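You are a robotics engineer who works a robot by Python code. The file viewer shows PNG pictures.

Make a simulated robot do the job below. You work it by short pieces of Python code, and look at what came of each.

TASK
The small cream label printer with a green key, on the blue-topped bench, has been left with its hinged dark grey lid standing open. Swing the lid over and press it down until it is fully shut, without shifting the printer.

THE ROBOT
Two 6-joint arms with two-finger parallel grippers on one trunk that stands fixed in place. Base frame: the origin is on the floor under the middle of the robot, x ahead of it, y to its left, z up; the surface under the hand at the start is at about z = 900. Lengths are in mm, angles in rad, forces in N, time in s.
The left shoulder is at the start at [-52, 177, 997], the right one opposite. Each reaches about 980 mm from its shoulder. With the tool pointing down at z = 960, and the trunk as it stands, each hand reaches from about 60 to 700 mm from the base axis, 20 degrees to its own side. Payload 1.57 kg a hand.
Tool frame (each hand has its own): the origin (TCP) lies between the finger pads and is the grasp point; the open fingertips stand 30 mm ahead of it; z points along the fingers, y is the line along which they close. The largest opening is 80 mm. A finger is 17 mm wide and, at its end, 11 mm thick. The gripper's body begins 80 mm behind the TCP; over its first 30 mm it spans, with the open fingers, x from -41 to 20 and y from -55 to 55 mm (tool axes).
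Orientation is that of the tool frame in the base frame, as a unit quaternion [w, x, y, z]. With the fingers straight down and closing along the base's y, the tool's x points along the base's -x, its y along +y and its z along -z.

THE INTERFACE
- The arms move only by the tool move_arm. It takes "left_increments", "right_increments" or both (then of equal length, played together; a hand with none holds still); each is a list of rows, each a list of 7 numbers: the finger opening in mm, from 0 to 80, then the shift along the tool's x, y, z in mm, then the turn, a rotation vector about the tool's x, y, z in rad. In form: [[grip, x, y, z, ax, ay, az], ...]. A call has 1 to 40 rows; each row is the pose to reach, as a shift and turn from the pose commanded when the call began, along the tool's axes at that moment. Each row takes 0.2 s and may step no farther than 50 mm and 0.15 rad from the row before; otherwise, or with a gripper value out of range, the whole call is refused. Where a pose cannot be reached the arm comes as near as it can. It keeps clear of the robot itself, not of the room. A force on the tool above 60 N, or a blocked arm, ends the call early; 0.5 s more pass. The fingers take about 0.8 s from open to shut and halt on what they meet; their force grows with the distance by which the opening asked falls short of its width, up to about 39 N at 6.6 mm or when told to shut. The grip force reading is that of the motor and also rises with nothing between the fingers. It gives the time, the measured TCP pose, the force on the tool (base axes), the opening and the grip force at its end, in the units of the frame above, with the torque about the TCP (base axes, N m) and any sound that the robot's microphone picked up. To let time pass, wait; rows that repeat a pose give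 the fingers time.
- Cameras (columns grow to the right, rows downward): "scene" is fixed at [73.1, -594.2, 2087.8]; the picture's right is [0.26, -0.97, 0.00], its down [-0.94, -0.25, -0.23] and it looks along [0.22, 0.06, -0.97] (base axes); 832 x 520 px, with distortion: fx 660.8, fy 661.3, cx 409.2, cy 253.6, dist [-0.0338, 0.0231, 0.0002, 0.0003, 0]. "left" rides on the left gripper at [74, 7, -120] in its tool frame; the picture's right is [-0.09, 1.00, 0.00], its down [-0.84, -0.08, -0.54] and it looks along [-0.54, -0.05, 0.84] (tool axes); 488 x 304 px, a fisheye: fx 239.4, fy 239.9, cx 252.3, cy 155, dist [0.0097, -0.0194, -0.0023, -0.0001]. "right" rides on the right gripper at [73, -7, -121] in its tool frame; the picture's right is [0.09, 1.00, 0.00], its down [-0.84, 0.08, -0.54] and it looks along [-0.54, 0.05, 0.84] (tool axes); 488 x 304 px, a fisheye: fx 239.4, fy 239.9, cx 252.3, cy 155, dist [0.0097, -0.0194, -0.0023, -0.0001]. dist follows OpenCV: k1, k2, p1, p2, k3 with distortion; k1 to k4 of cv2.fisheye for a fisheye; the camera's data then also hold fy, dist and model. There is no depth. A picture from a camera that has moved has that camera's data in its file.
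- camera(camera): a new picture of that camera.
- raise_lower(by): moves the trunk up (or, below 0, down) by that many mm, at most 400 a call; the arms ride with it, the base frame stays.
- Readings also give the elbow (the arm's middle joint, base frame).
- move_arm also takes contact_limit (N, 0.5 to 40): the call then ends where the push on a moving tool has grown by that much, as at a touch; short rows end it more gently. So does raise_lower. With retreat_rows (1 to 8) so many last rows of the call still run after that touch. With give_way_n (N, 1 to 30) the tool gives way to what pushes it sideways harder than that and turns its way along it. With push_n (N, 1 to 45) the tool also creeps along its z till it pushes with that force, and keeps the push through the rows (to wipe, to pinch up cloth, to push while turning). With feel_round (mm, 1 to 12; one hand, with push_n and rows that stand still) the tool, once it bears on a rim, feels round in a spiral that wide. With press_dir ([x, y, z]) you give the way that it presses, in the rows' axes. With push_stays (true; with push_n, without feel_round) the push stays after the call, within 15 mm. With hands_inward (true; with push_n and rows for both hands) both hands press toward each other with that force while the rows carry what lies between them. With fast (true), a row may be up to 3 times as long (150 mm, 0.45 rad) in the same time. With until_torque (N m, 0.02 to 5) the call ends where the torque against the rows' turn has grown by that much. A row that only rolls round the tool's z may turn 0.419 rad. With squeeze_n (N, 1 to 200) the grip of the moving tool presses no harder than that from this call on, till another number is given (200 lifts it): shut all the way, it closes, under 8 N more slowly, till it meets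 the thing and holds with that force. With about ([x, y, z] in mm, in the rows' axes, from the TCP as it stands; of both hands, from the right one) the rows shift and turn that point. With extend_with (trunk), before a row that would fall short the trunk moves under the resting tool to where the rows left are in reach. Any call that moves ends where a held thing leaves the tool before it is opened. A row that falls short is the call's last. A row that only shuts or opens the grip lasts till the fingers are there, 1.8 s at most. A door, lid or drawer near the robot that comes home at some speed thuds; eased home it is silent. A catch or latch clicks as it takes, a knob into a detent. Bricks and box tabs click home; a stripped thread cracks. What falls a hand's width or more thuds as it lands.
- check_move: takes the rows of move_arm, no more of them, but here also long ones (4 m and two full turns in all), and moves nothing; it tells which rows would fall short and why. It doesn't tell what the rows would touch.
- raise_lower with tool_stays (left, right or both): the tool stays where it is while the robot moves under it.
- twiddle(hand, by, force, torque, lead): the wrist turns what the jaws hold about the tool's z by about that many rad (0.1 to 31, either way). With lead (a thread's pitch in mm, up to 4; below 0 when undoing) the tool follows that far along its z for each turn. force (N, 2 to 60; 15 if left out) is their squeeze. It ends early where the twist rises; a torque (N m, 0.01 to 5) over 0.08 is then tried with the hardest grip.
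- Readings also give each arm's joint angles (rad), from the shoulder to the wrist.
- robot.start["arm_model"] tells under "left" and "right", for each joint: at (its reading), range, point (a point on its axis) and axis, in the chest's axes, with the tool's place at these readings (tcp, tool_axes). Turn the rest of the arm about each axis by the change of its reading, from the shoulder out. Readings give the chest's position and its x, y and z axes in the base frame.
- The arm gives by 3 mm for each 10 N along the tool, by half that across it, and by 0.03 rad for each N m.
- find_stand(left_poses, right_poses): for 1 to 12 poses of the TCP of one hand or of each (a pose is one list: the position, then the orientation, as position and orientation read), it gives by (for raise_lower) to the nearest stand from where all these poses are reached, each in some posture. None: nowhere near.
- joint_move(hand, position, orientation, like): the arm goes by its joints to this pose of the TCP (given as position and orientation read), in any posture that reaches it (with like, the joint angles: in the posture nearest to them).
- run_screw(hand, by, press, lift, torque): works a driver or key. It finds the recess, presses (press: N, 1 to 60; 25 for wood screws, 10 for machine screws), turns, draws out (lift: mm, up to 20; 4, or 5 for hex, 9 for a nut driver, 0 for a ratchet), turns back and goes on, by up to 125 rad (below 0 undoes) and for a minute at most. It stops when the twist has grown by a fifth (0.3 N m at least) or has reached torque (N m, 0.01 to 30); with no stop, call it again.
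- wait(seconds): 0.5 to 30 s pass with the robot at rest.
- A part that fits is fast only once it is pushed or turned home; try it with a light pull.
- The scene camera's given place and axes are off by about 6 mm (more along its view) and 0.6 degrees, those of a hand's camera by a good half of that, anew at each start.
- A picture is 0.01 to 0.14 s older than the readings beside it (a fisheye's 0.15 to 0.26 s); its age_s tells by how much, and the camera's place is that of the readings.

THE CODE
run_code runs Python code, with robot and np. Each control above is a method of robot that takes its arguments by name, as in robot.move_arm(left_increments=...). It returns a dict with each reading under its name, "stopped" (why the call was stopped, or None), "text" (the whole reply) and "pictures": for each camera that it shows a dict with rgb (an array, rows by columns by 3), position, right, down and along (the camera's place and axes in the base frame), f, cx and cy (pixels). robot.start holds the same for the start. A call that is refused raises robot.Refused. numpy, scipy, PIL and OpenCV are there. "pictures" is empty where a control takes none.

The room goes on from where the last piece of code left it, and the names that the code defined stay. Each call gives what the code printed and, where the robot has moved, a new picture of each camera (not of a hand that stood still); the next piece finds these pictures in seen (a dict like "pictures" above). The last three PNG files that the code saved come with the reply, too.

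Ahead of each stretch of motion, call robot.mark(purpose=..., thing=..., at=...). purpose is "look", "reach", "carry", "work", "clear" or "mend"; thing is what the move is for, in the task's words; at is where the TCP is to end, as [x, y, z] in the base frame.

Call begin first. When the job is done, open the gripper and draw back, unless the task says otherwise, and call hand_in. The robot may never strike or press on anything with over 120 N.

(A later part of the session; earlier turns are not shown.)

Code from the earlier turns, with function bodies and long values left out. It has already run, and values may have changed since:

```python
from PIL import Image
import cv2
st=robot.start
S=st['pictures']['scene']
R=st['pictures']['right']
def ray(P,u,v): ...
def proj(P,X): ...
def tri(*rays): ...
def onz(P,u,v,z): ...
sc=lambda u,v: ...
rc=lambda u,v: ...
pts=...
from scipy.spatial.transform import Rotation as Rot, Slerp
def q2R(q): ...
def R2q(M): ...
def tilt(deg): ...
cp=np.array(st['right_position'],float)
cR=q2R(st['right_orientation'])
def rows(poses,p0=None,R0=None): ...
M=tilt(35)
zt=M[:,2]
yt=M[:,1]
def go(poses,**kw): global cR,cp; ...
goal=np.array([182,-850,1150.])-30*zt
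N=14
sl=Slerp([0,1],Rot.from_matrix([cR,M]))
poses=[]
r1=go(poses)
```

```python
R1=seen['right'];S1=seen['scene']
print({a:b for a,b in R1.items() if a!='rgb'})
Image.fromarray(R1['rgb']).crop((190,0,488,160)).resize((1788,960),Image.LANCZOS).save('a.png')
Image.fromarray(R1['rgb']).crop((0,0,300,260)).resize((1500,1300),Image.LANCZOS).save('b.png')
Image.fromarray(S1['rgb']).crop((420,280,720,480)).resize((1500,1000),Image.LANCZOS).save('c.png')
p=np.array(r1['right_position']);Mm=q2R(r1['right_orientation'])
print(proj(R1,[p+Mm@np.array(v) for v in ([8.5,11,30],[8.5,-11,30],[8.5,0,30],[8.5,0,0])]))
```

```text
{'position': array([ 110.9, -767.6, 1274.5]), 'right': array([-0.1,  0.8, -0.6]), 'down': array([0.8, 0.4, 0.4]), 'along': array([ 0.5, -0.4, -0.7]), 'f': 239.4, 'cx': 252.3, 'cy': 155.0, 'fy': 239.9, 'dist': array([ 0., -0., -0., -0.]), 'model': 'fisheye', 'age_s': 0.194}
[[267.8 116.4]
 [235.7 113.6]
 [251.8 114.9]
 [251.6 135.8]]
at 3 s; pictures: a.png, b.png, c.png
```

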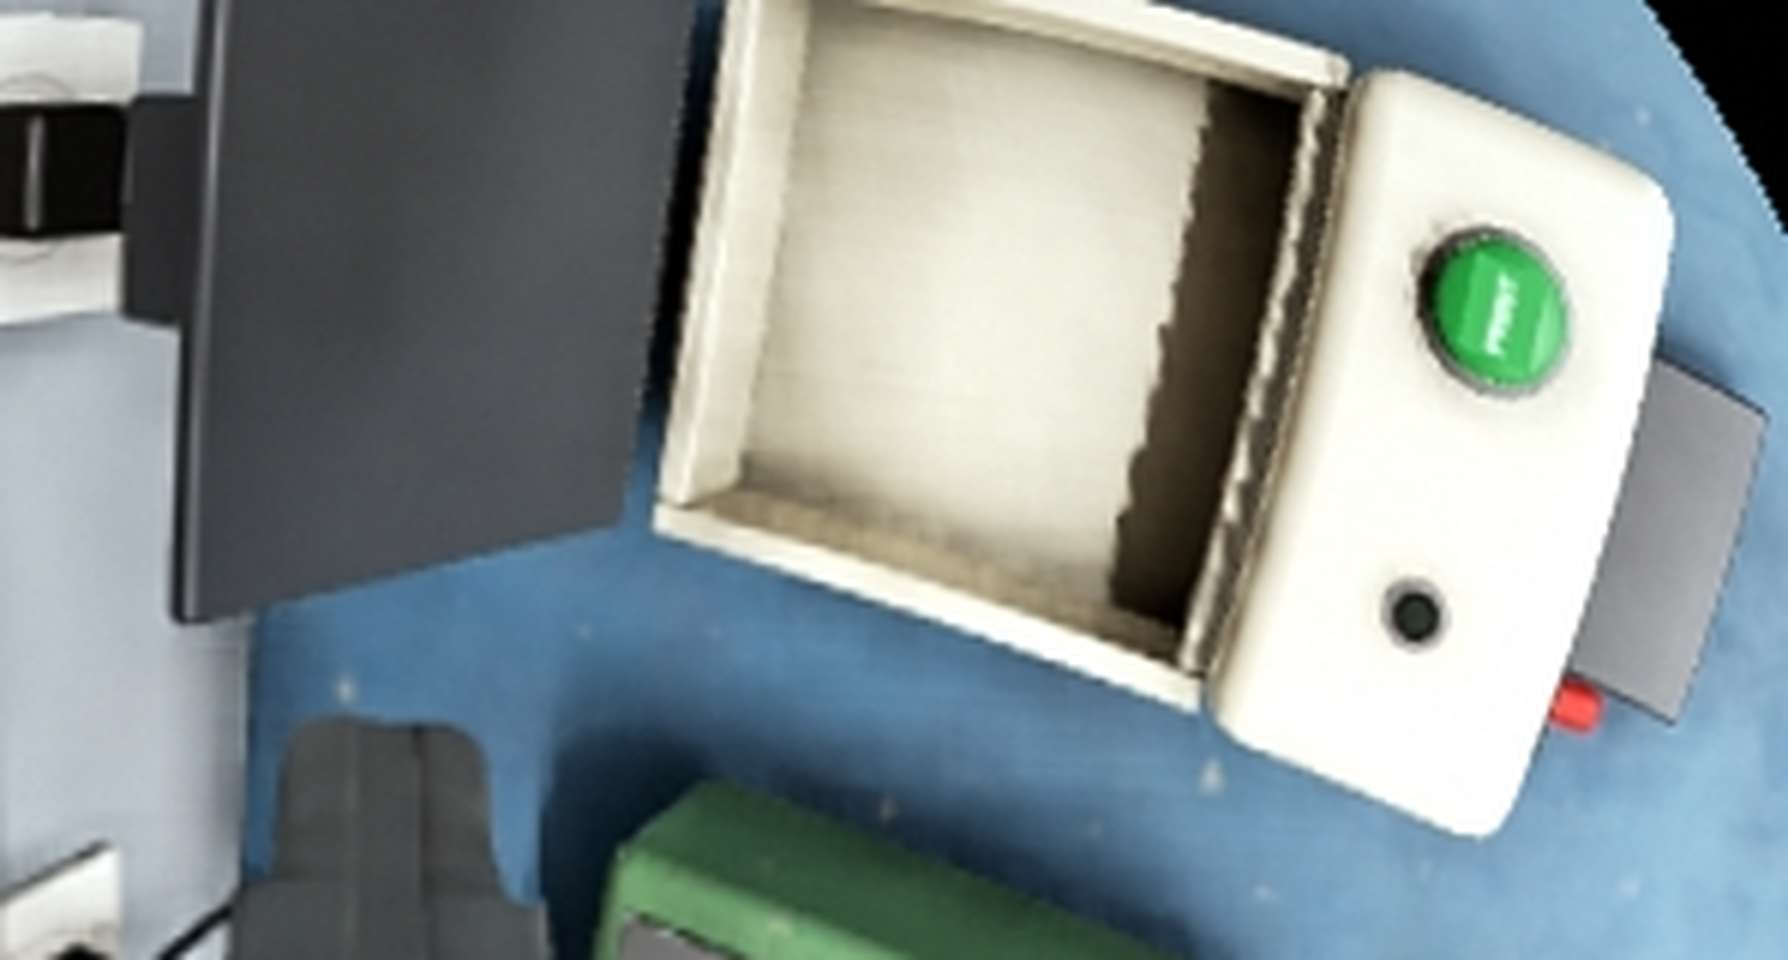

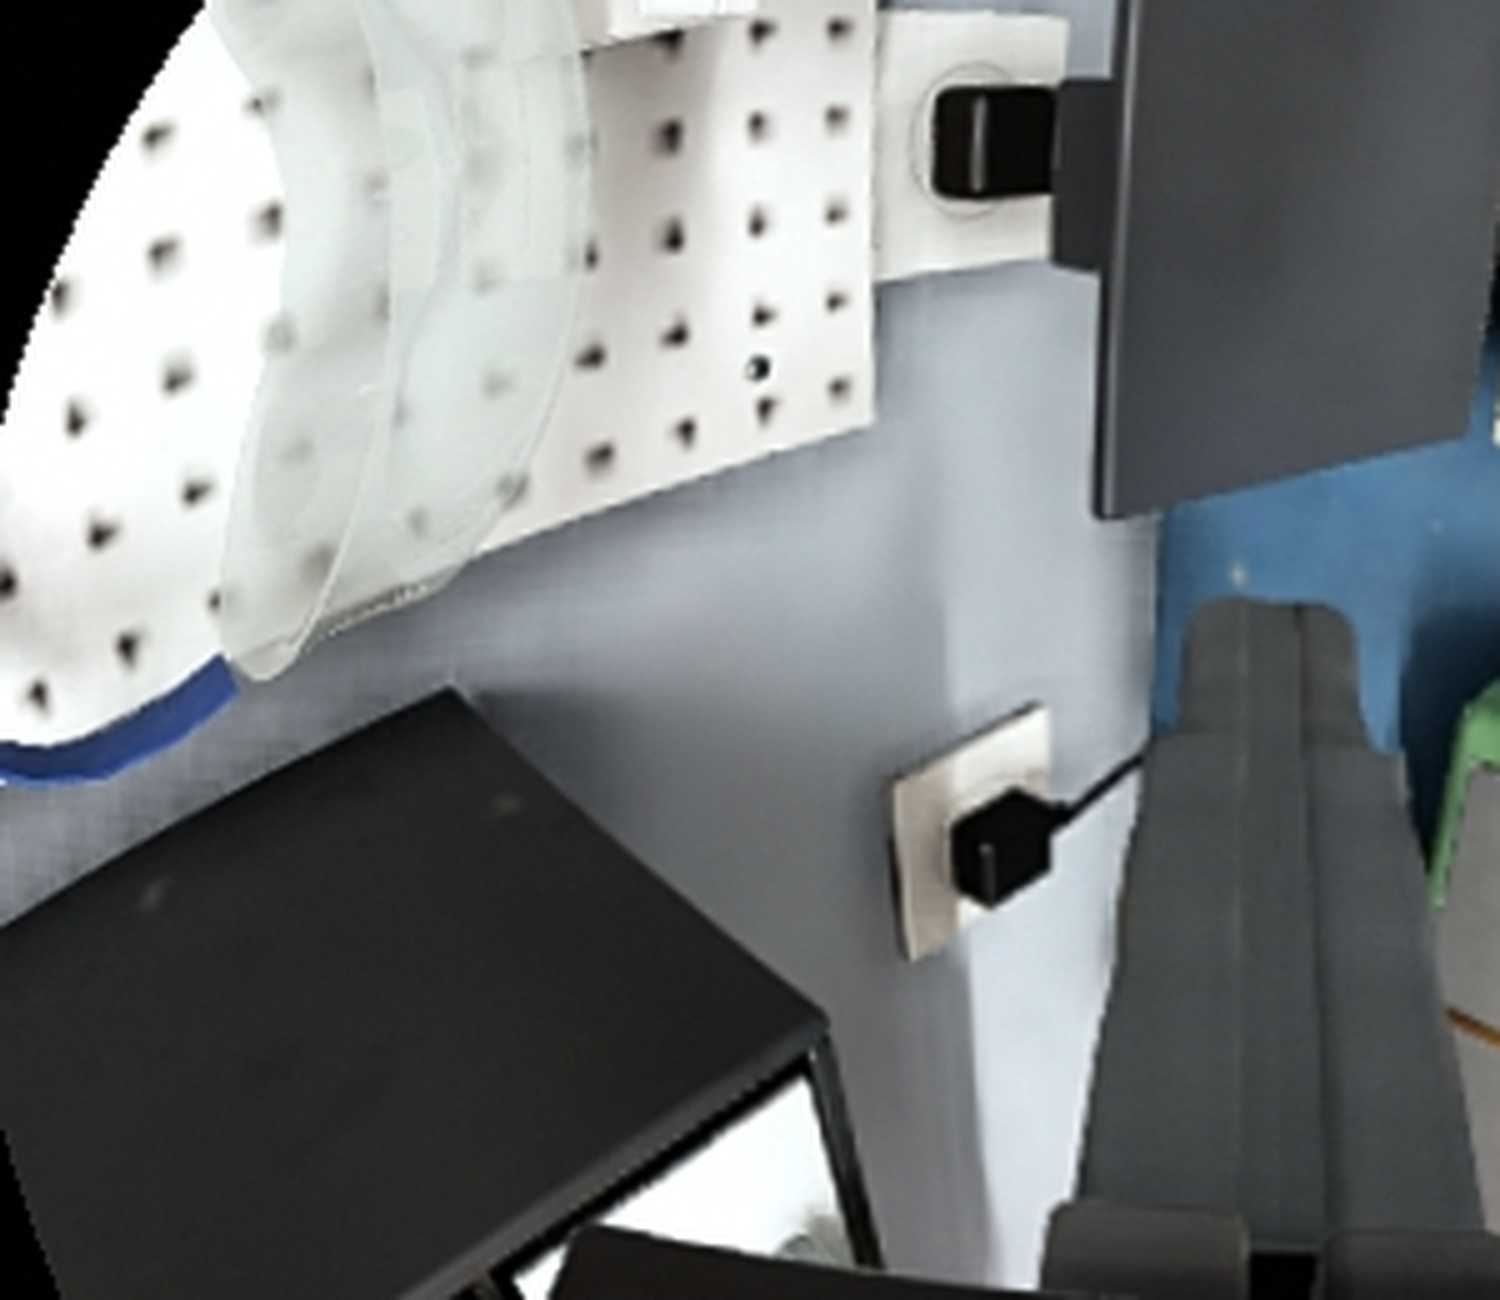

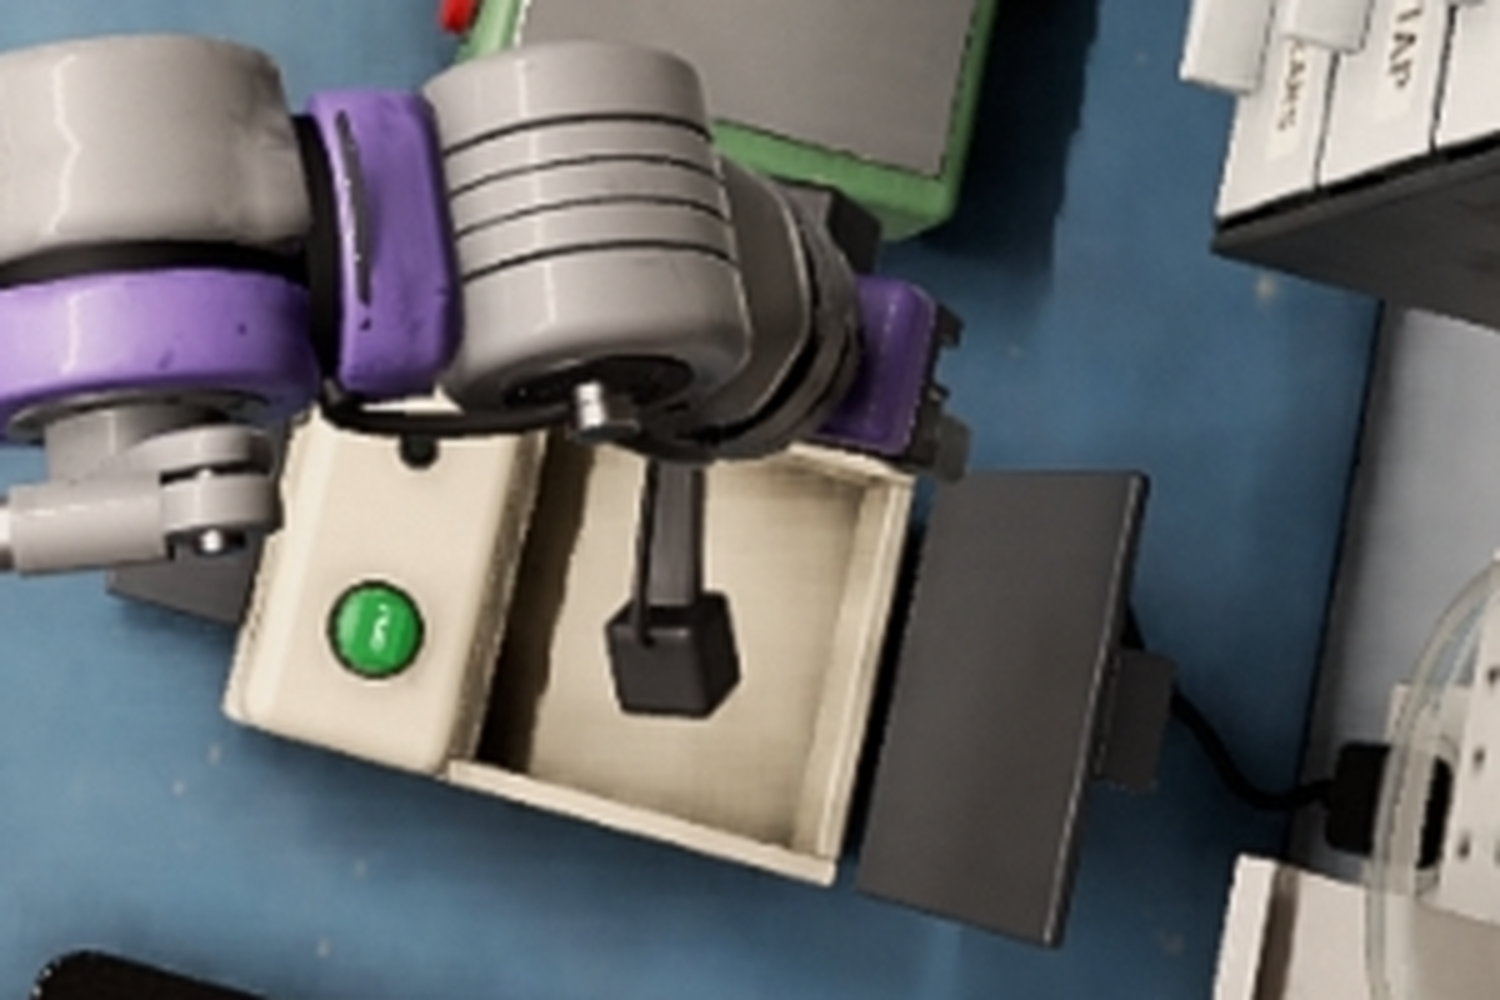

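```python
r1c=lambda u,v:(190+u/6-.5,v/6-.5)
p1={'key':(1498,312),'led':(1415,615),'back+x':(652,532),'lidtop+x':(192,622),'lidbot+x':(622,522),'front-x':(1350,58),'front+x':(1198,712),'tray-x':(1768,412),'tray+x':(1675,725),'tab+x':(122,315)}
for k,c in p1.items():
    a,b=pts[k]
    print(k,'hand-hand',*tri(ray(R,*rc(*b)),ray(R1,*r1c(*c))),'scene-hand',*tri(ray(S,*sc(*a)),ray(R1,*r1c(*c))))
print('tab-x',onz(R1,*r1c(132,96),1092))
print('cab corner',*tri(ray(S,662.5,329),ray(R1,165,204)),*tri(ray(R,31,202),ray(R1,165,204)))
print('strap',*tri(ray(S,748,386),ray(R1,46,134)))
print('peg corner',*tri(ray(R,23.5,141),ray(R1,174.5,84.5)),*tri(ray(S,719,390),ray(R1,174.5,84.5)))
for y in (-930,-950,-970,-990):
    o,d=ray(R1,119,35);o2,d2=ray(S,694,455);print('goggle low edge',o+d*(y-o[1])/d[1],' front',o2+d2*(y-o2[1])/d2[1])
# fingertip ray in the tool frame
o,d=ray(R1,*r1c(385,722));o=Mm.T@(o-p);d=Mm.T@d
for x in (8.5,6,4): print('tip',o+d*(x-o[0])/d[0])
print(o)
```

```text
key hand-hand [ 101.2 -727.9  996.9] [1.3, 1.3] scene-hand [ 107.2 -727.2 1002.5] [7.2, 7.2]
led hand-hand [ 160.6 -727.4  993.1] [1.4, 1.4] scene-hand [ 169.9 -726.8  971.3] [7.0, 7.0]
back+x hand-hand [ 200.5 -889.6  977.6] [1.1, 1.1] scene-hand [ 215.7 -905.7  931.4] [4.2, 4.2]
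lidtop+x hand-hand [ 197.4 -913.9 1105.9] [1.2, 1.2] scene-hand [ 210.5 -930.7 1084.2] [4.1, 4.1]
lidbot+x hand-hand [ 198.5 -894.3  984.3] [1.4, 1.4] scene-hand [ 214.1 -912.5  936.7] [4.3, 4.3]
front-x hand-hand [  61.9 -762.8  975.8] [1.3, 1.3] scene-hand [  70.5 -760.2 1011.8] [5.3, 5.3]
front+x hand-hand [ 195.9 -762.4  987. ] [0.8, 0.8] scene-hand [ 215.1 -765.2  931.6] [5.0, 5.0]
tray-x hand-hand [  91.7 -643.6  921.6] [2.3, 2.3] scene-hand [  97.9 -643.5  923.8] [8.4, 8.4]
tray+x hand-hand [ 169.7 -644.   922. ] [1.2, 1.2] scene-hand [ 178.  -641.6  910.8] [7.6, 7.6]
tab+x hand-hand [ 149.1 -936.8 1100.5] [0.8, 0.8] scene-hand [ 156.6 -946.1 1090.6] [6.0, 6.0]
tab-x [ 111.5 -946.  1092. ]
cab corner [ 262.4 -901.4 1193.6] [1.6, 1.6] [ 249.1 -891.6 1201.2] [0.7, 0.7]
strap [ 201.6 -994.2 1260.8] [5.2, 5.2]
peg corner [  209.6 -1035.4  1070.5] [0.5, 0.5] [  217.8 -1047.8  1060.3] [3.9, 3.9]
goggle low edge [ 121.7 -930.  1200.1]  front [ 107.2 -930.  1286.4]
goggle low edge [ 123. -950. 1191.]  front [ 109.3 -950.  1238.6]
goggle low edge [ 124.3 -970.  1181.8]  front [ 111.3 -970.  1190.9]
goggle low edge [ 125.7 -990.  1172.7]  front [ 113.3 -990.  1143.2]
tip [ 8.5  1.3 22.2]
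tip [ 6.   1.5 27.7]
tip [ 4.   1.8 32.1]
[  73.3   -5.5 -120.7]
at 3 s; pictures: none, as the robot has not moved
```

```python
from scipy.optimize import least_squares
obs={}
for k,(a,b) in pts.items():
    if k in('red',):continue
    obs[k]=[(0,sc(*a)),(1,rc(*b))]
    if k in p1: obs[k].append((2,r1c(*p1[k])))
obs['speck1']=[(0,sc(499,124)),(2,r1c(1212,776))]
obs['speck2']=[(0,sc(1265,137)),(1,rc(512,850)),(2,r1c(346,689))]
obs['speck3']=[(0,sc(751,69)),(1,rc(856,821)),(2,r1c(887,808))]
obs['roll']=[(0,(384,315.7)),(1,(742/3-.5,366/3-.5))]
obs['cab']=[(0,(632+184/6-.5,320+60/6-.5)),(1,(93/3-.5,607/3-.5)),(2,(828/5-.5,1020/5-.5))]
T0=q2R(st['right_orientation']);T1=Mm
def adj(P,dp,dr,T=np.eye(3)):
    Q=dict(P);Rr=Rot.from_rotvec(T@dr).as_matrix()
    Q['position']=P['position']+T@dp
    for a in('right','down','along'):Q[a]=Rr@P[a]
    return Q
keys=list(obs);C0=[S,R,R1]
X0=np.array([tri(*[ray(C0[c],*uv) for c,uv in obs[k]])[0] for k in keys])
def cams(v): return [adj(S,v[0:3],v[3:6]),adj(R,v[6:9],v[9:12],T0),adj(R1,v[6:9],v[9:12],T1)]
def res(v):
    C=cams(v);X=v[12:].reshape(-1,3);e=[]
    for k,x in zip(keys,X):
        for c,uv in obs[k]: e+=list((proj(C[c],x)[0]-uv)/0.6)
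        if k.startswith('speck'): e.append((x[2]-900)/3)
    e+=list(v[0:3]/[5,5,9])+list(v[3:6]/0.008)+list(v[6:9]/3)+list(v[9:12]/0.005)
    e+=list((proj(C[2],p+Mm@np.array([7.5,0,30]))[0]-r1c(385,722))/[1,2.5])
    return np.array(e)
sol=least_squares(res,np.r_[np.zeros(12),X0.ravel()],loss='soft_l1',x_scale='jac')
v=sol.x;print(v[:3],np.degrees(v[3:6]),v[6:9],np.degrees(v[9:12]),np.sqrt(np.mean(sol.fun**2)))
G=dict(zip(keys,v[12:].reshape(-1,3)))
for k in G:print(k,G[k])
cal=v[:12].copy()
```

```text
[-3.1  3.8 -6.9] [-0.4  0.6  0.3] [ 0.5 -0.9  1.8] [-0.   0.2  0.3] 0.5303267818133496
key [ 100.  -729.6  992.9]
led [ 160.1 -729.6  989. ]
back-x [  61.3 -895.3  968.4]
back+x [ 199.2 -893.4  973.2]
lidtop-x [  61.5 -924.4 1096.7]
lidtop+x [ 199.6 -924.7 1096.1]
lidbot-x [  61.8 -899.7  977.5]
lidbot+x [ 197.9 -899.7  977.6]
front-x [  60.1 -765.   971.6]
front+x [ 196.8 -764.7  980.1]
tray-x [  90.7 -645.4  918.2]
tray+x [ 169.1 -645.9  919. ]
tab+x [ 148.8 -945.2 1093.4]
speck1 [ 234.8 -754.6  900.4]
speck2 [  301.6 -1021.8   901.4]
speck3 [ 277.9 -837.8  900.1]
roll [ 199.7 -515.3  935.2]
cab [ 249.6 -896.9 1198. ]
at 3 s; pictures: none, as the robot has not moved
```

```python
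B=np.array([cp+30*zt,[175,-915,1140],[173,-950,1130],[173,-955,1089]],float)
N=9;poses=[]
for i in range(1,N+1):
    t=i/N;s=0.5*t+0.5*t*t*(3-2*t)
    tip=(1-s)**3*B[0]+3*s*(1-s)**2*B[1]+3*s*s*(1-s)*B[2]+s**3*B[3]
    poses.append((0,tip-30*zt,M));print(tip)
ck=robot.check_move(right_increments=rows(poses))['text'];print(ck)
if 'every row' in ck:
    robot.mark(purpose="reach",thing="label printer's lid",at=[float(v) for v in poses[-1][1]])
    r2=go(poses)
```

```text
[ 180.6 -863.7 1147.8]
[ 178.8 -881.2 1144.6]
[ 177.  -899.9 1140.3]
[ 175.5 -917.3 1134.6]
[ 174.4 -931.8 1127.2]
[ 173.6 -942.7 1118.1]
[ 173.2 -949.7 1107.8]
[ 173.  -953.4 1097.5]
[ 173. -955. 1089.]
every row is in reach
time: 5.4
left_position: [411.1, -38.7, 1245.3]
left_orientation: [0.0, 0.0, 1.0, -0.001]
left_wrist_force: [-0.1, -0.4, 0.1]
left_torque: [0.01, 0.0, 0.0]
left_finger_gap: 80.2
left_finger_force: 0.0
left_joint angles: [-0.501, 0.316, 0.0, 0.876, -0.066, 1.449, 0.504]
left_elbow: [86.1, 126.8, 1306.3]
right_position: [175.0, -937.5, 1112.3]
right_orientation: [0.002, 0.001, 0.953, -0.302]
right_wrist_force: [-0.2, 0.3, -0.1]
right_torque: [-0.03, 0.03, -0.02]
right_finger_gap: 0.0
right_finger_force: 26.7
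right_joint angles: [1.29, 0.859, 0.0, 1.251, -0.061, 0.946, -1.223]
right_elbow: [51.6, -427.0, 1208.7]
right joints allow a turn about the tool's z of: [4.189, -1.745]
trunk travel left (down, up): [-279.0, 49.0]
chest position: [-82.4, -0.6, 1000.2]
chest axes: [[0.9904, 0.0, -0.1385], [0.0, 1.0, 0.0], [0.1385, 0.0, 0.9904]]
at 5 s; pictures: scene, right
```

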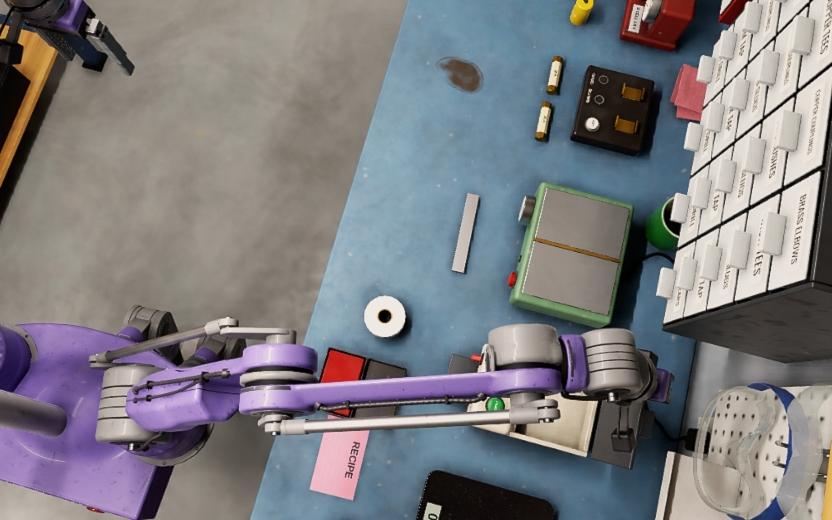

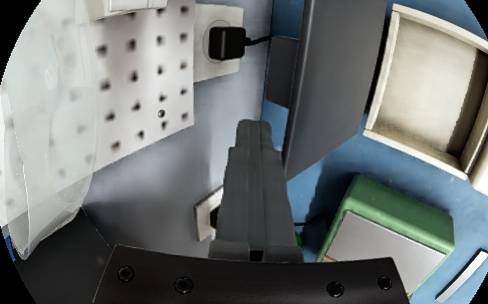

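```python
R2=adj(seen['right'],cal[6:9],cal[9:12],q2R(r2['right_orientation']))
im=np.array(Image.fromarray(R2['rgb']).crop((200,0,488,220)).resize((1440,1100),Image.LANCZOS))
for k in G:
    u,v=proj(R2,G[k])[0];cv2.circle(im,(int((u+.5-200)*5),int((v+.5)*5)),6,(255,0,0),2)
Image.fromarray(im).save('a.png')
C=cams(cal)
print(tri(ray(R2,285.5,181),ray(C[2],*r1c(192,622)),ray(C[1],*rc(300,902))))
print(tri(ray(R2,362.5,135),ray(C[2],*r1c(652,532)),ray(C[1],*rc(587,708))))
```

```text
(array([ 196.5, -920.1, 1099.3]), [2.6, 1.4, 1.2])
(array([ 198.4, -892.6,  974. ]), [1.0, 1.1, 0.2])
at 5 s; pictures: a.png
```

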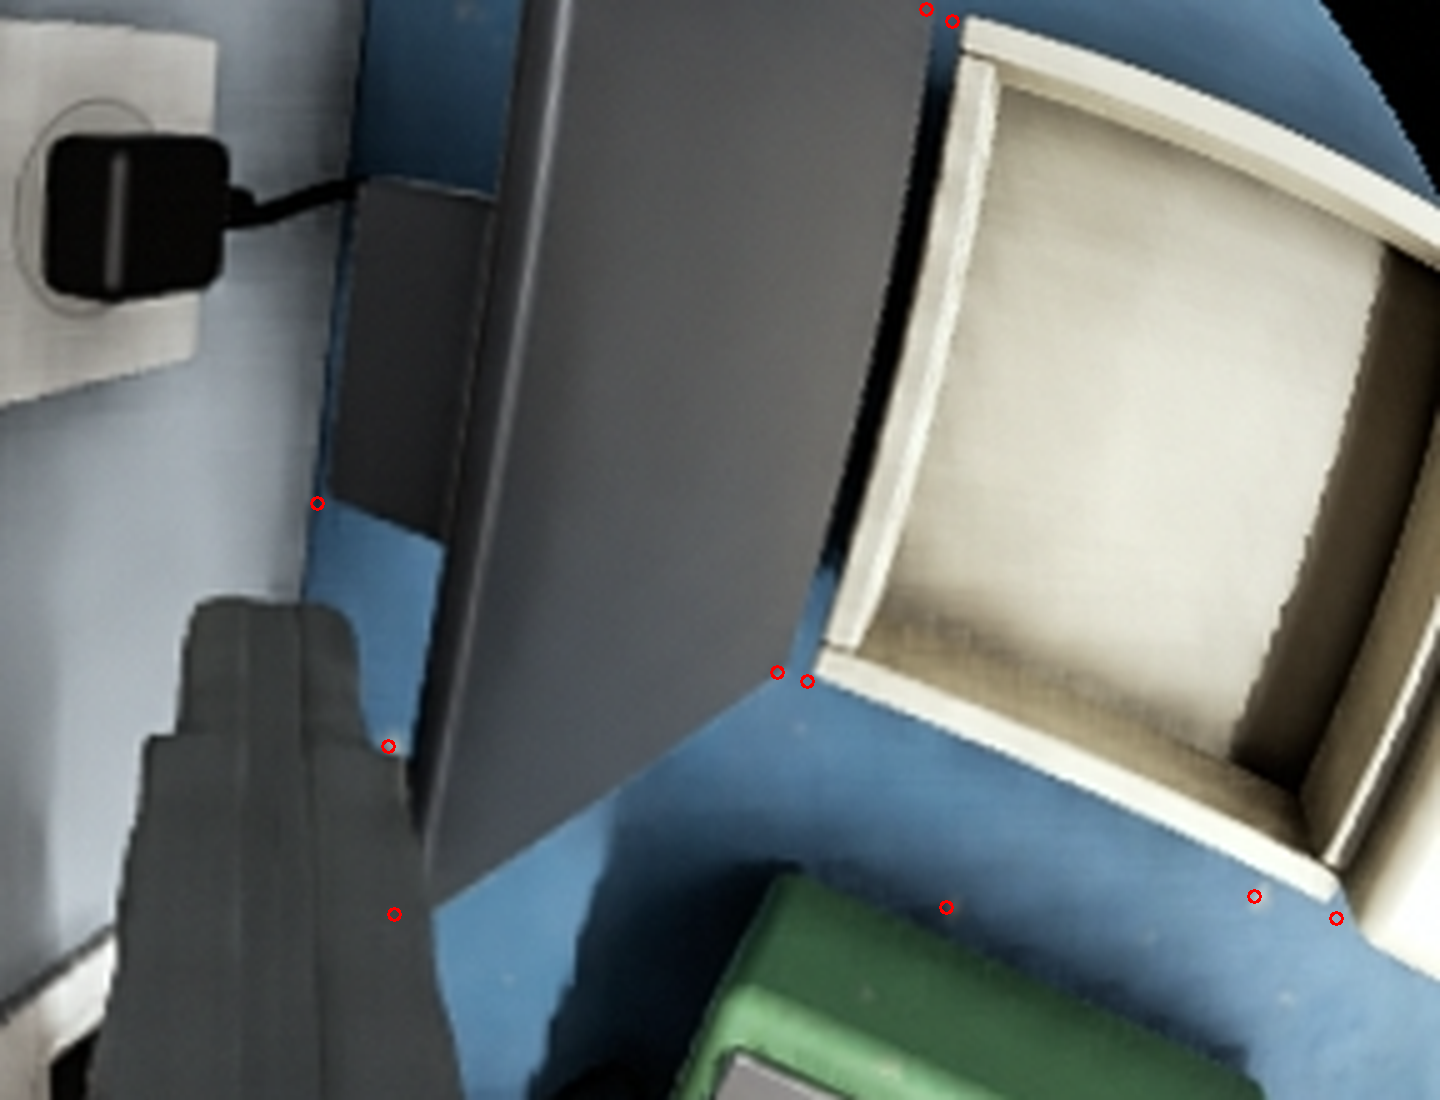

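```python
H=np.array([173,-896,976.])
def tip_at(th):
    u=np.array([0,np.cos(np.radians(th)),np.sin(np.radians(th))])
    if th>=55: return H+126*u+16*zt-11*yt
    return H+110*u-11*yt
ths=np.linspace(104,14,21)
poses=[(0,tip_at(t)-30*zt,M) for t in ths]
print(np.array([tip_at(t) for t in ths])[[0,1,5,10,15,20]])
ck=robot.check_move(right_increments=rows(poses))['text'];print(ck)
if 'every row' in ck:
    robot.mark(purpose="work",thing="label printer's lid",at=[float(v) for v in poses[-1][1]])
    r3=go(poses,contact_limit=5)
```

```text
[[ 173.  -944.7 1091.5]
 [ 173.  -935.  1093.5]
 [ 173.  -895.6 1093.8]
 [ 173.  -849.3 1077.2]
 [ 173.  -816.6 1047.7]
 [ 173.  -798.3 1008.9]]
every row is in reach
time: 13.7
left_position: [411.1, -38.8, 1245.3]
left_orientation: [0.0, 0.0, 1.0, -0.001]
left_wrist_force: [-0.1, 0.4, -0.1]
left_torque: [0.02, -0.03, 0.0]
left_finger_gap: 80.2
left_finger_force: 0.1
left_joint angles: [-0.501, 0.316, 0.0, 0.876, -0.066, 1.449, 0.504]
left_elbow: [86.1, 126.8, 1306.3]
right_position: [174.0, -781.1, 1032.5]
right_orientation: [0.002, 0.001, 0.953, -0.302]
right_wrist_force: [-0.5, 0.2, 0.0]
right_torque: [0.0, -0.01, -0.01]
right_finger_gap: 0.0
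right_finger_force: 26.5
right_joint angles: [1.185, 0.325, 0.0, 1.826, -0.134, 0.956, -1.094]
right_elbow: [34.6, -276.3, 1311.1]
right joints allow a turn about the tool's z of: [4.014, -1.92]
trunk travel left (down, up): [-279.0, 49.0]
chest position: [-82.4, -0.6, 1000.2]
chest axes: [[0.9904, 0.0, -0.1385], [0.0, 1.0, 0.0], [0.1385, 0.0, 0.9904]]
heard: thud
at 14 s; pictures: scene, right
```

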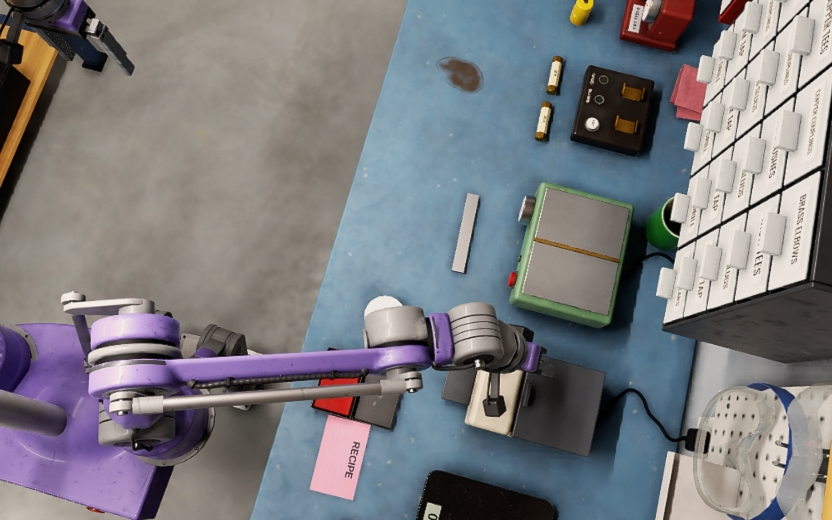

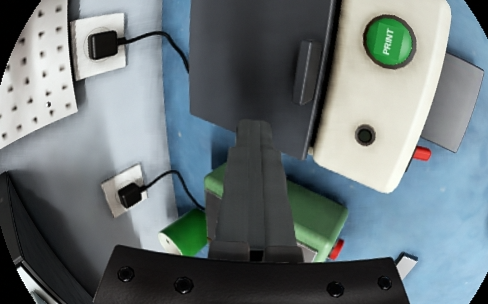

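```python
R3=adj(seen['right'],cal[6:9],cal[9:12],q2R(r3['right_orientation']));S3=seen['scene']
im=np.array(Image.fromarray(R3['rgb']).crop((170,0,488,220)).resize((1590,1100),Image.LANCZOS))
for k in G:
    u,v=proj(R3,G[k])[0];cv2.circle(im,(int((u+.5-170)*5),int((v+.5)*5)),6,(255,0,0),2)
Image.fromarray(im).save('a.png')
Image.fromarray(S3['rgb']).crop((420,310,720,510)).resize((1500,1000),Image.LANCZOS).save('b.png')
for uv in [(303,159),(190,113),(312,154)]:
    o,d=ray(R3,*uv);print(o+d*(198-o[0])/d[0])
```

```text
[ 198.  -765.6  983.2]
[ 198.  -890.5  983.7]
[ 198.  -762.9  971.2]
at 14 s; pictures: a.png, b.png
```

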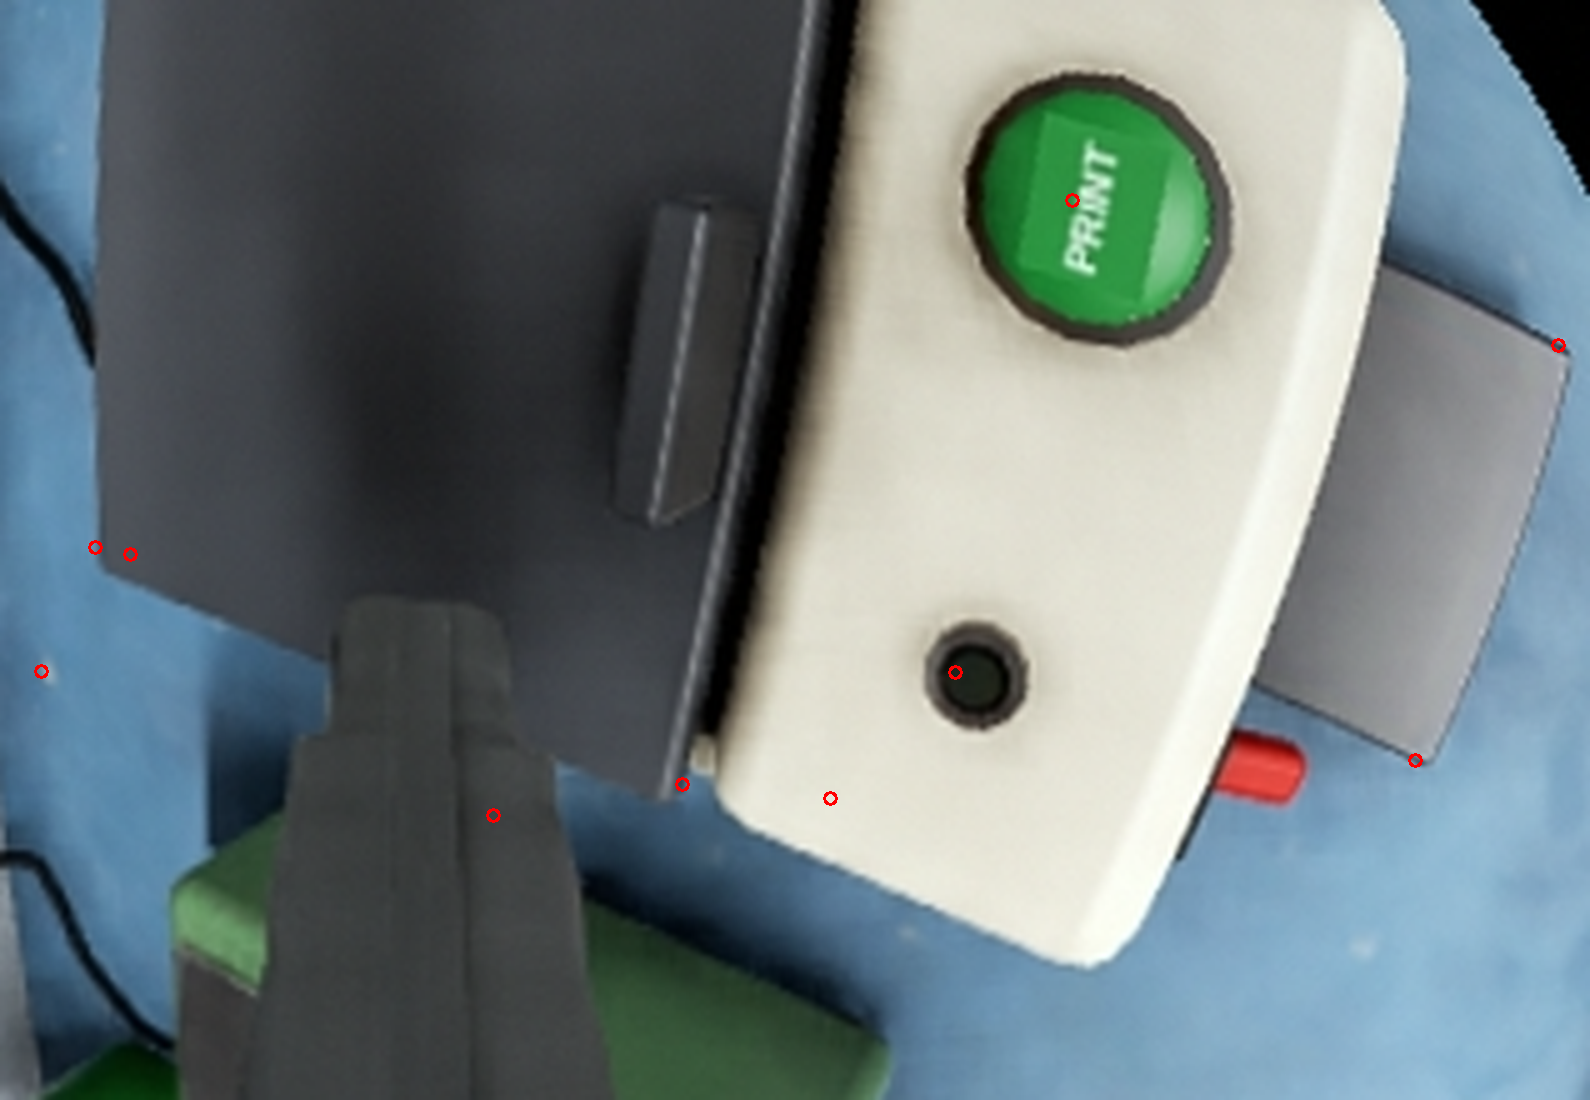

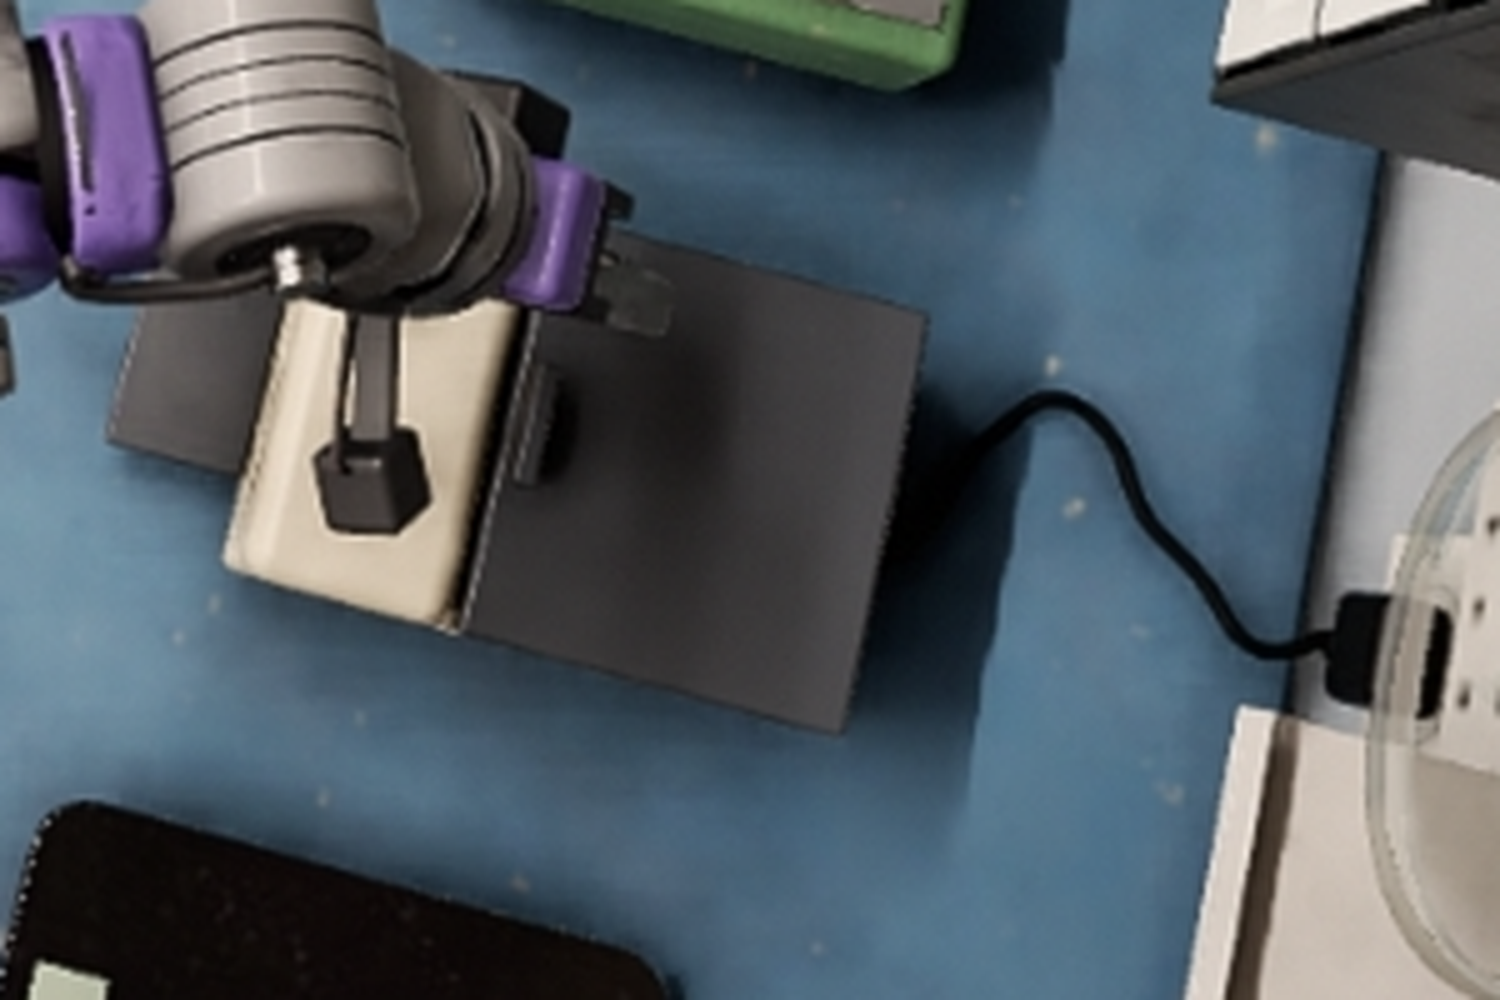

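```python
t0=cp+30*zt
dz=[4,8,12]+list(np.arange(13.5,34,1.5))
poses=[(0,t0+np.array([0,min(d,12)/12*5-0.25*max(0,d-20),-d])-30*zt,M) for d in dz]
robot.mark(purpose="work",thing="label printer's lid",at=[float(v) for v in t0+np.array([0,4,-25])-30*zt])
r4=go(poses,contact_limit=14)
```

```text
time: 16.8
left_position: [410.9, -38.2, 1245.3]
left_orientation: [0.0, 0.0, 1.0, -0.001]
left_wrist_force: [-0.9, -0.2, 0.1]
left_torque: [0.01, 0.03, -0.02]
left_finger_gap: 80.2
left_finger_force: 0.0
left_joint angles: [-0.501, 0.318, 0.0, 0.876, -0.066, 1.449, 0.504]
left_elbow: [86.1, 126.8, 1306.3]
right_position: [173.2, -776.6, 1015.1]
right_orientation: [0.001, 0.002, 0.953, -0.302]
right_wrist_force: [0.3, -1.7, 4.8]
right_torque: [-0.13, 0.02, -0.01]
right_finger_gap: 0.0
right_finger_force: 27.2
right_joint angles: [1.178, 0.33, 0.0, 1.887, -0.141, 0.955, -1.086]
right_elbow: [33.2, -278.8, 1311.0]
right joints allow a turn about the tool's z of: [4.014, -1.92]
trunk travel left (down, up): [-279.0, 49.0]
chest position: [-82.5, -0.2, 1000.1]
chest axes: [[0.9904, -0.0001, -0.1385], [0.0, 1.0, -0.0005], [0.1385, 0.0005, 0.9904]]
stopped in row 13 (right hand): the force on the tool changed by as much as was asked; the commanded pose now lies on the row's line, as far along as the tool got
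at 17 s; pictures: scene, right
```

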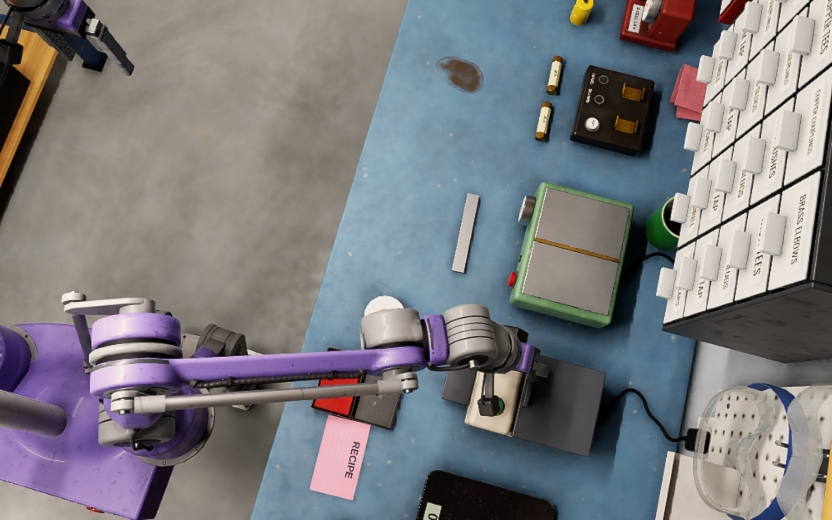

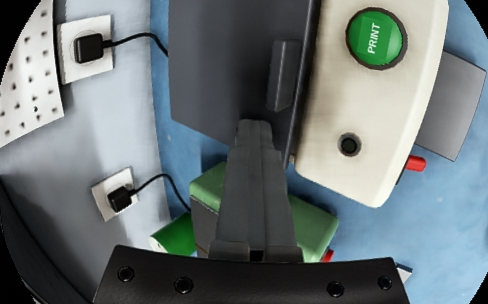

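```python
R4=adj(seen['right'],cal[6:9],cal[9:12],q2R(r4['right_orientation']));S4=seen['scene']
def zoom(P,u,v,h=20,s=12):
    return np.array(Image.fromarray(P['rgb']).crop((u-h,v-h,u+h,v+h)).resize((2*h*s,2*h*s),Image.BICUBIC))
top=np.hstack([zoom(R3,190,113),zoom(R3,306,155),zoom(R2,363,134)])
bot=np.hstack([zoom(R4,172,120),zoom(R4,290,162),zoom(R2,464,178)])
Image.fromarray(np.vstack([top,bot])).save('a.png')
g=(255*(R4['rgb']/255.)**0.6).astype(np.uint8)
Image.fromarray(g).crop((150,0,470,220)).resize((1600,1100),Image.LANCZOS).save('b.png')
```

```text
at 17 s; pictures: a.png, b.png
```

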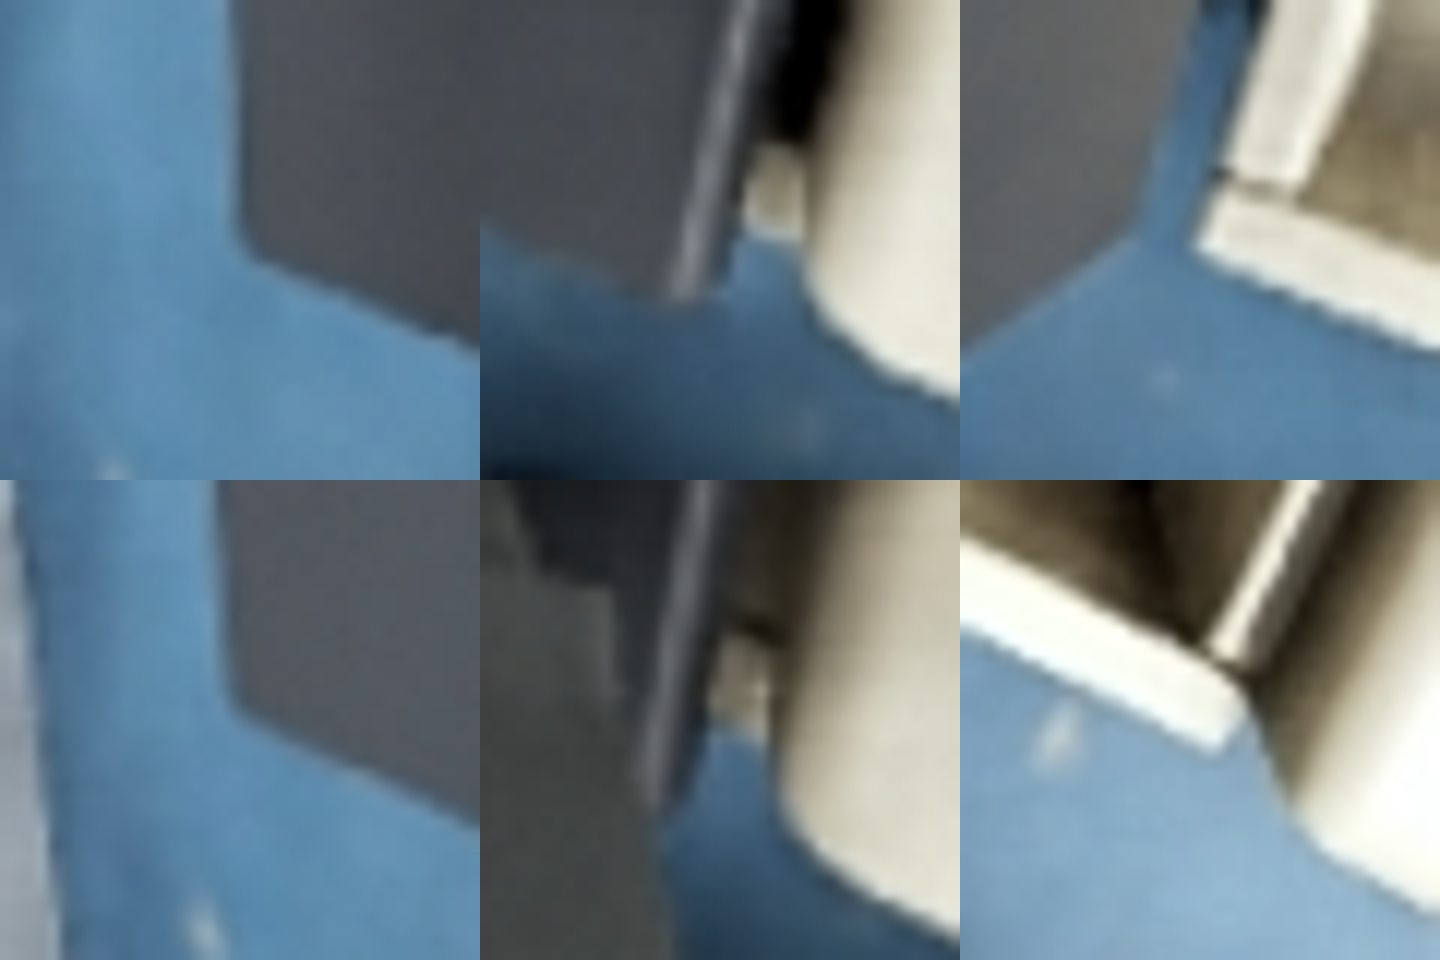

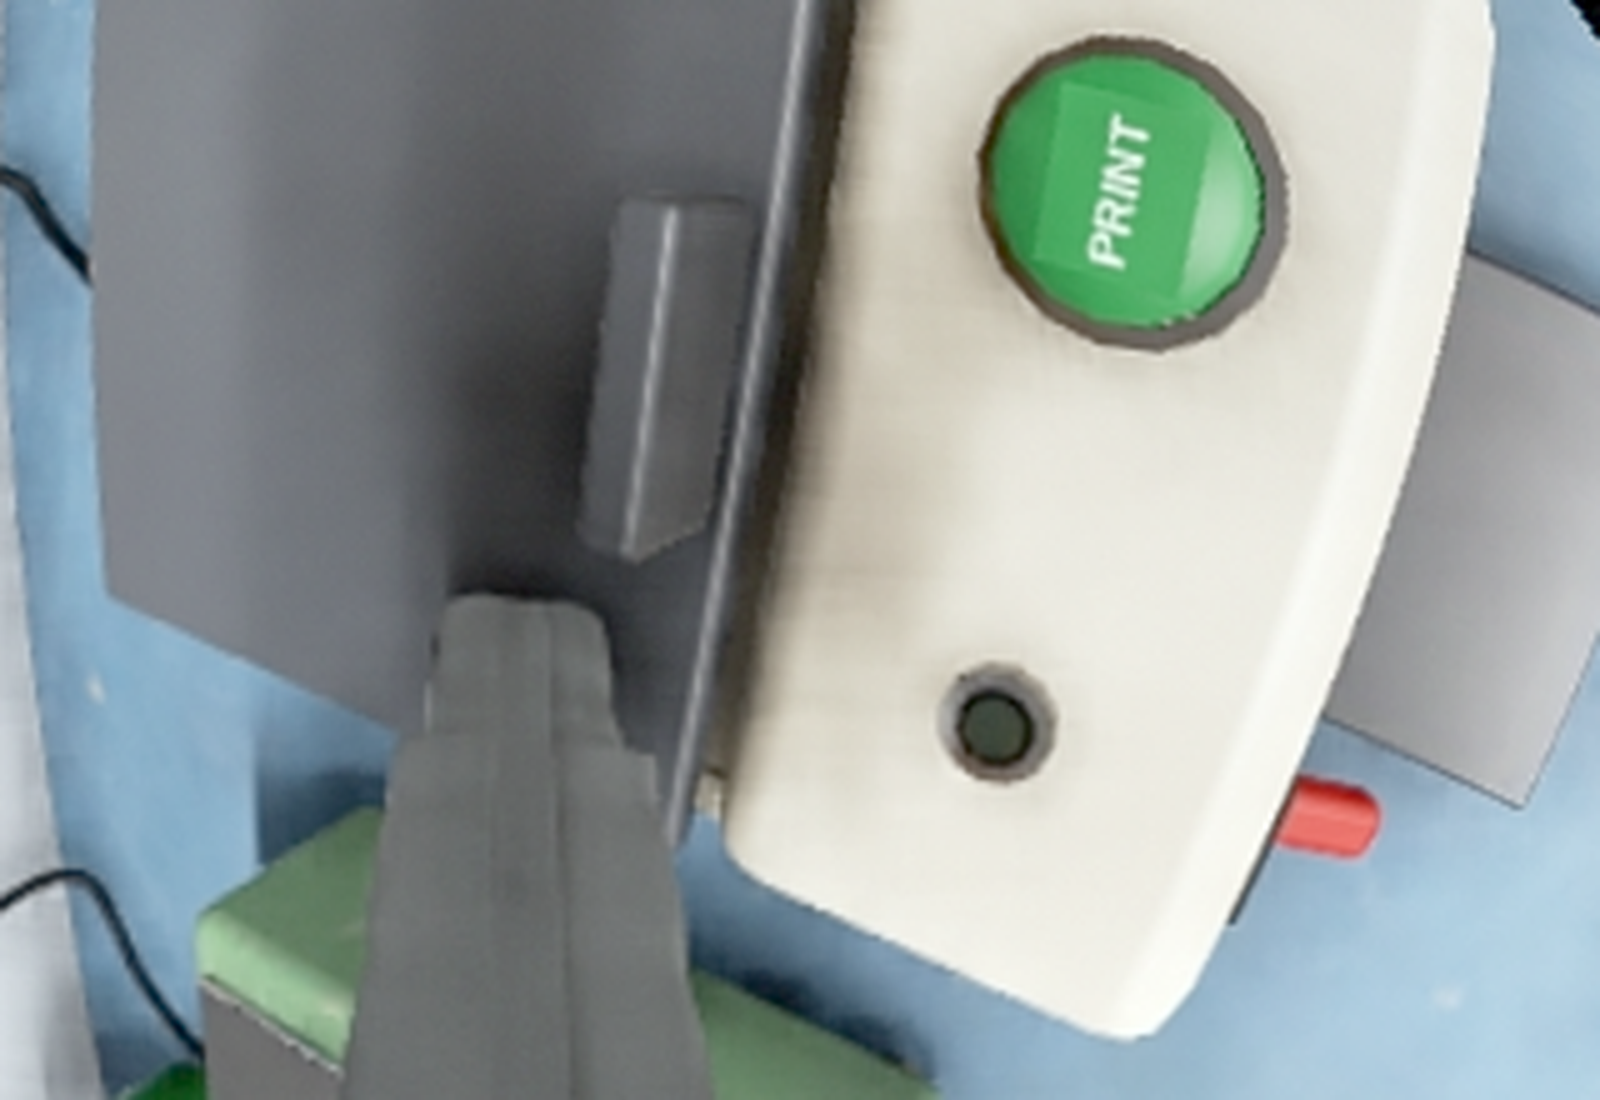

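```python
def zp(P,u,v,a,b,x=198):
    o,d=ray(P,u-20+a/12-.5,v-20+b/12-.5);return o+d*(x-o[0])/d[0]
print('lid back  before',zp(R3,190,113,240,255),' pressed',zp(R4,172,120,230,228))
print('lid front before',zp(R3,306,155,200,312),' pressed',zp(R4,290,162,172,335))
print('rim front before',zp(R3,306,155,295,238),' pressed',zp(R4,290,162,255,252))
print('rim back/front, lid open',zp(R2,363,134,232,250),zp(R2,464,178,258,275))
```

```text
lid back  before [ 198.  -889.5  985.3]  pressed [ 198.  -894.5  983.7]
lid front before [ 198.  -765.2  985.6]  pressed [ 198.  -767.5  983. ]
rim front before [ 198.  -764.   972.8]  pressed [ 198.  -767.8  971.6]
rim back/front, lid open [ 198.  -893.1  971.6] [ 198.  -765.1  972.8]
at 17 s; pictures: none, as the robot has not moved
```

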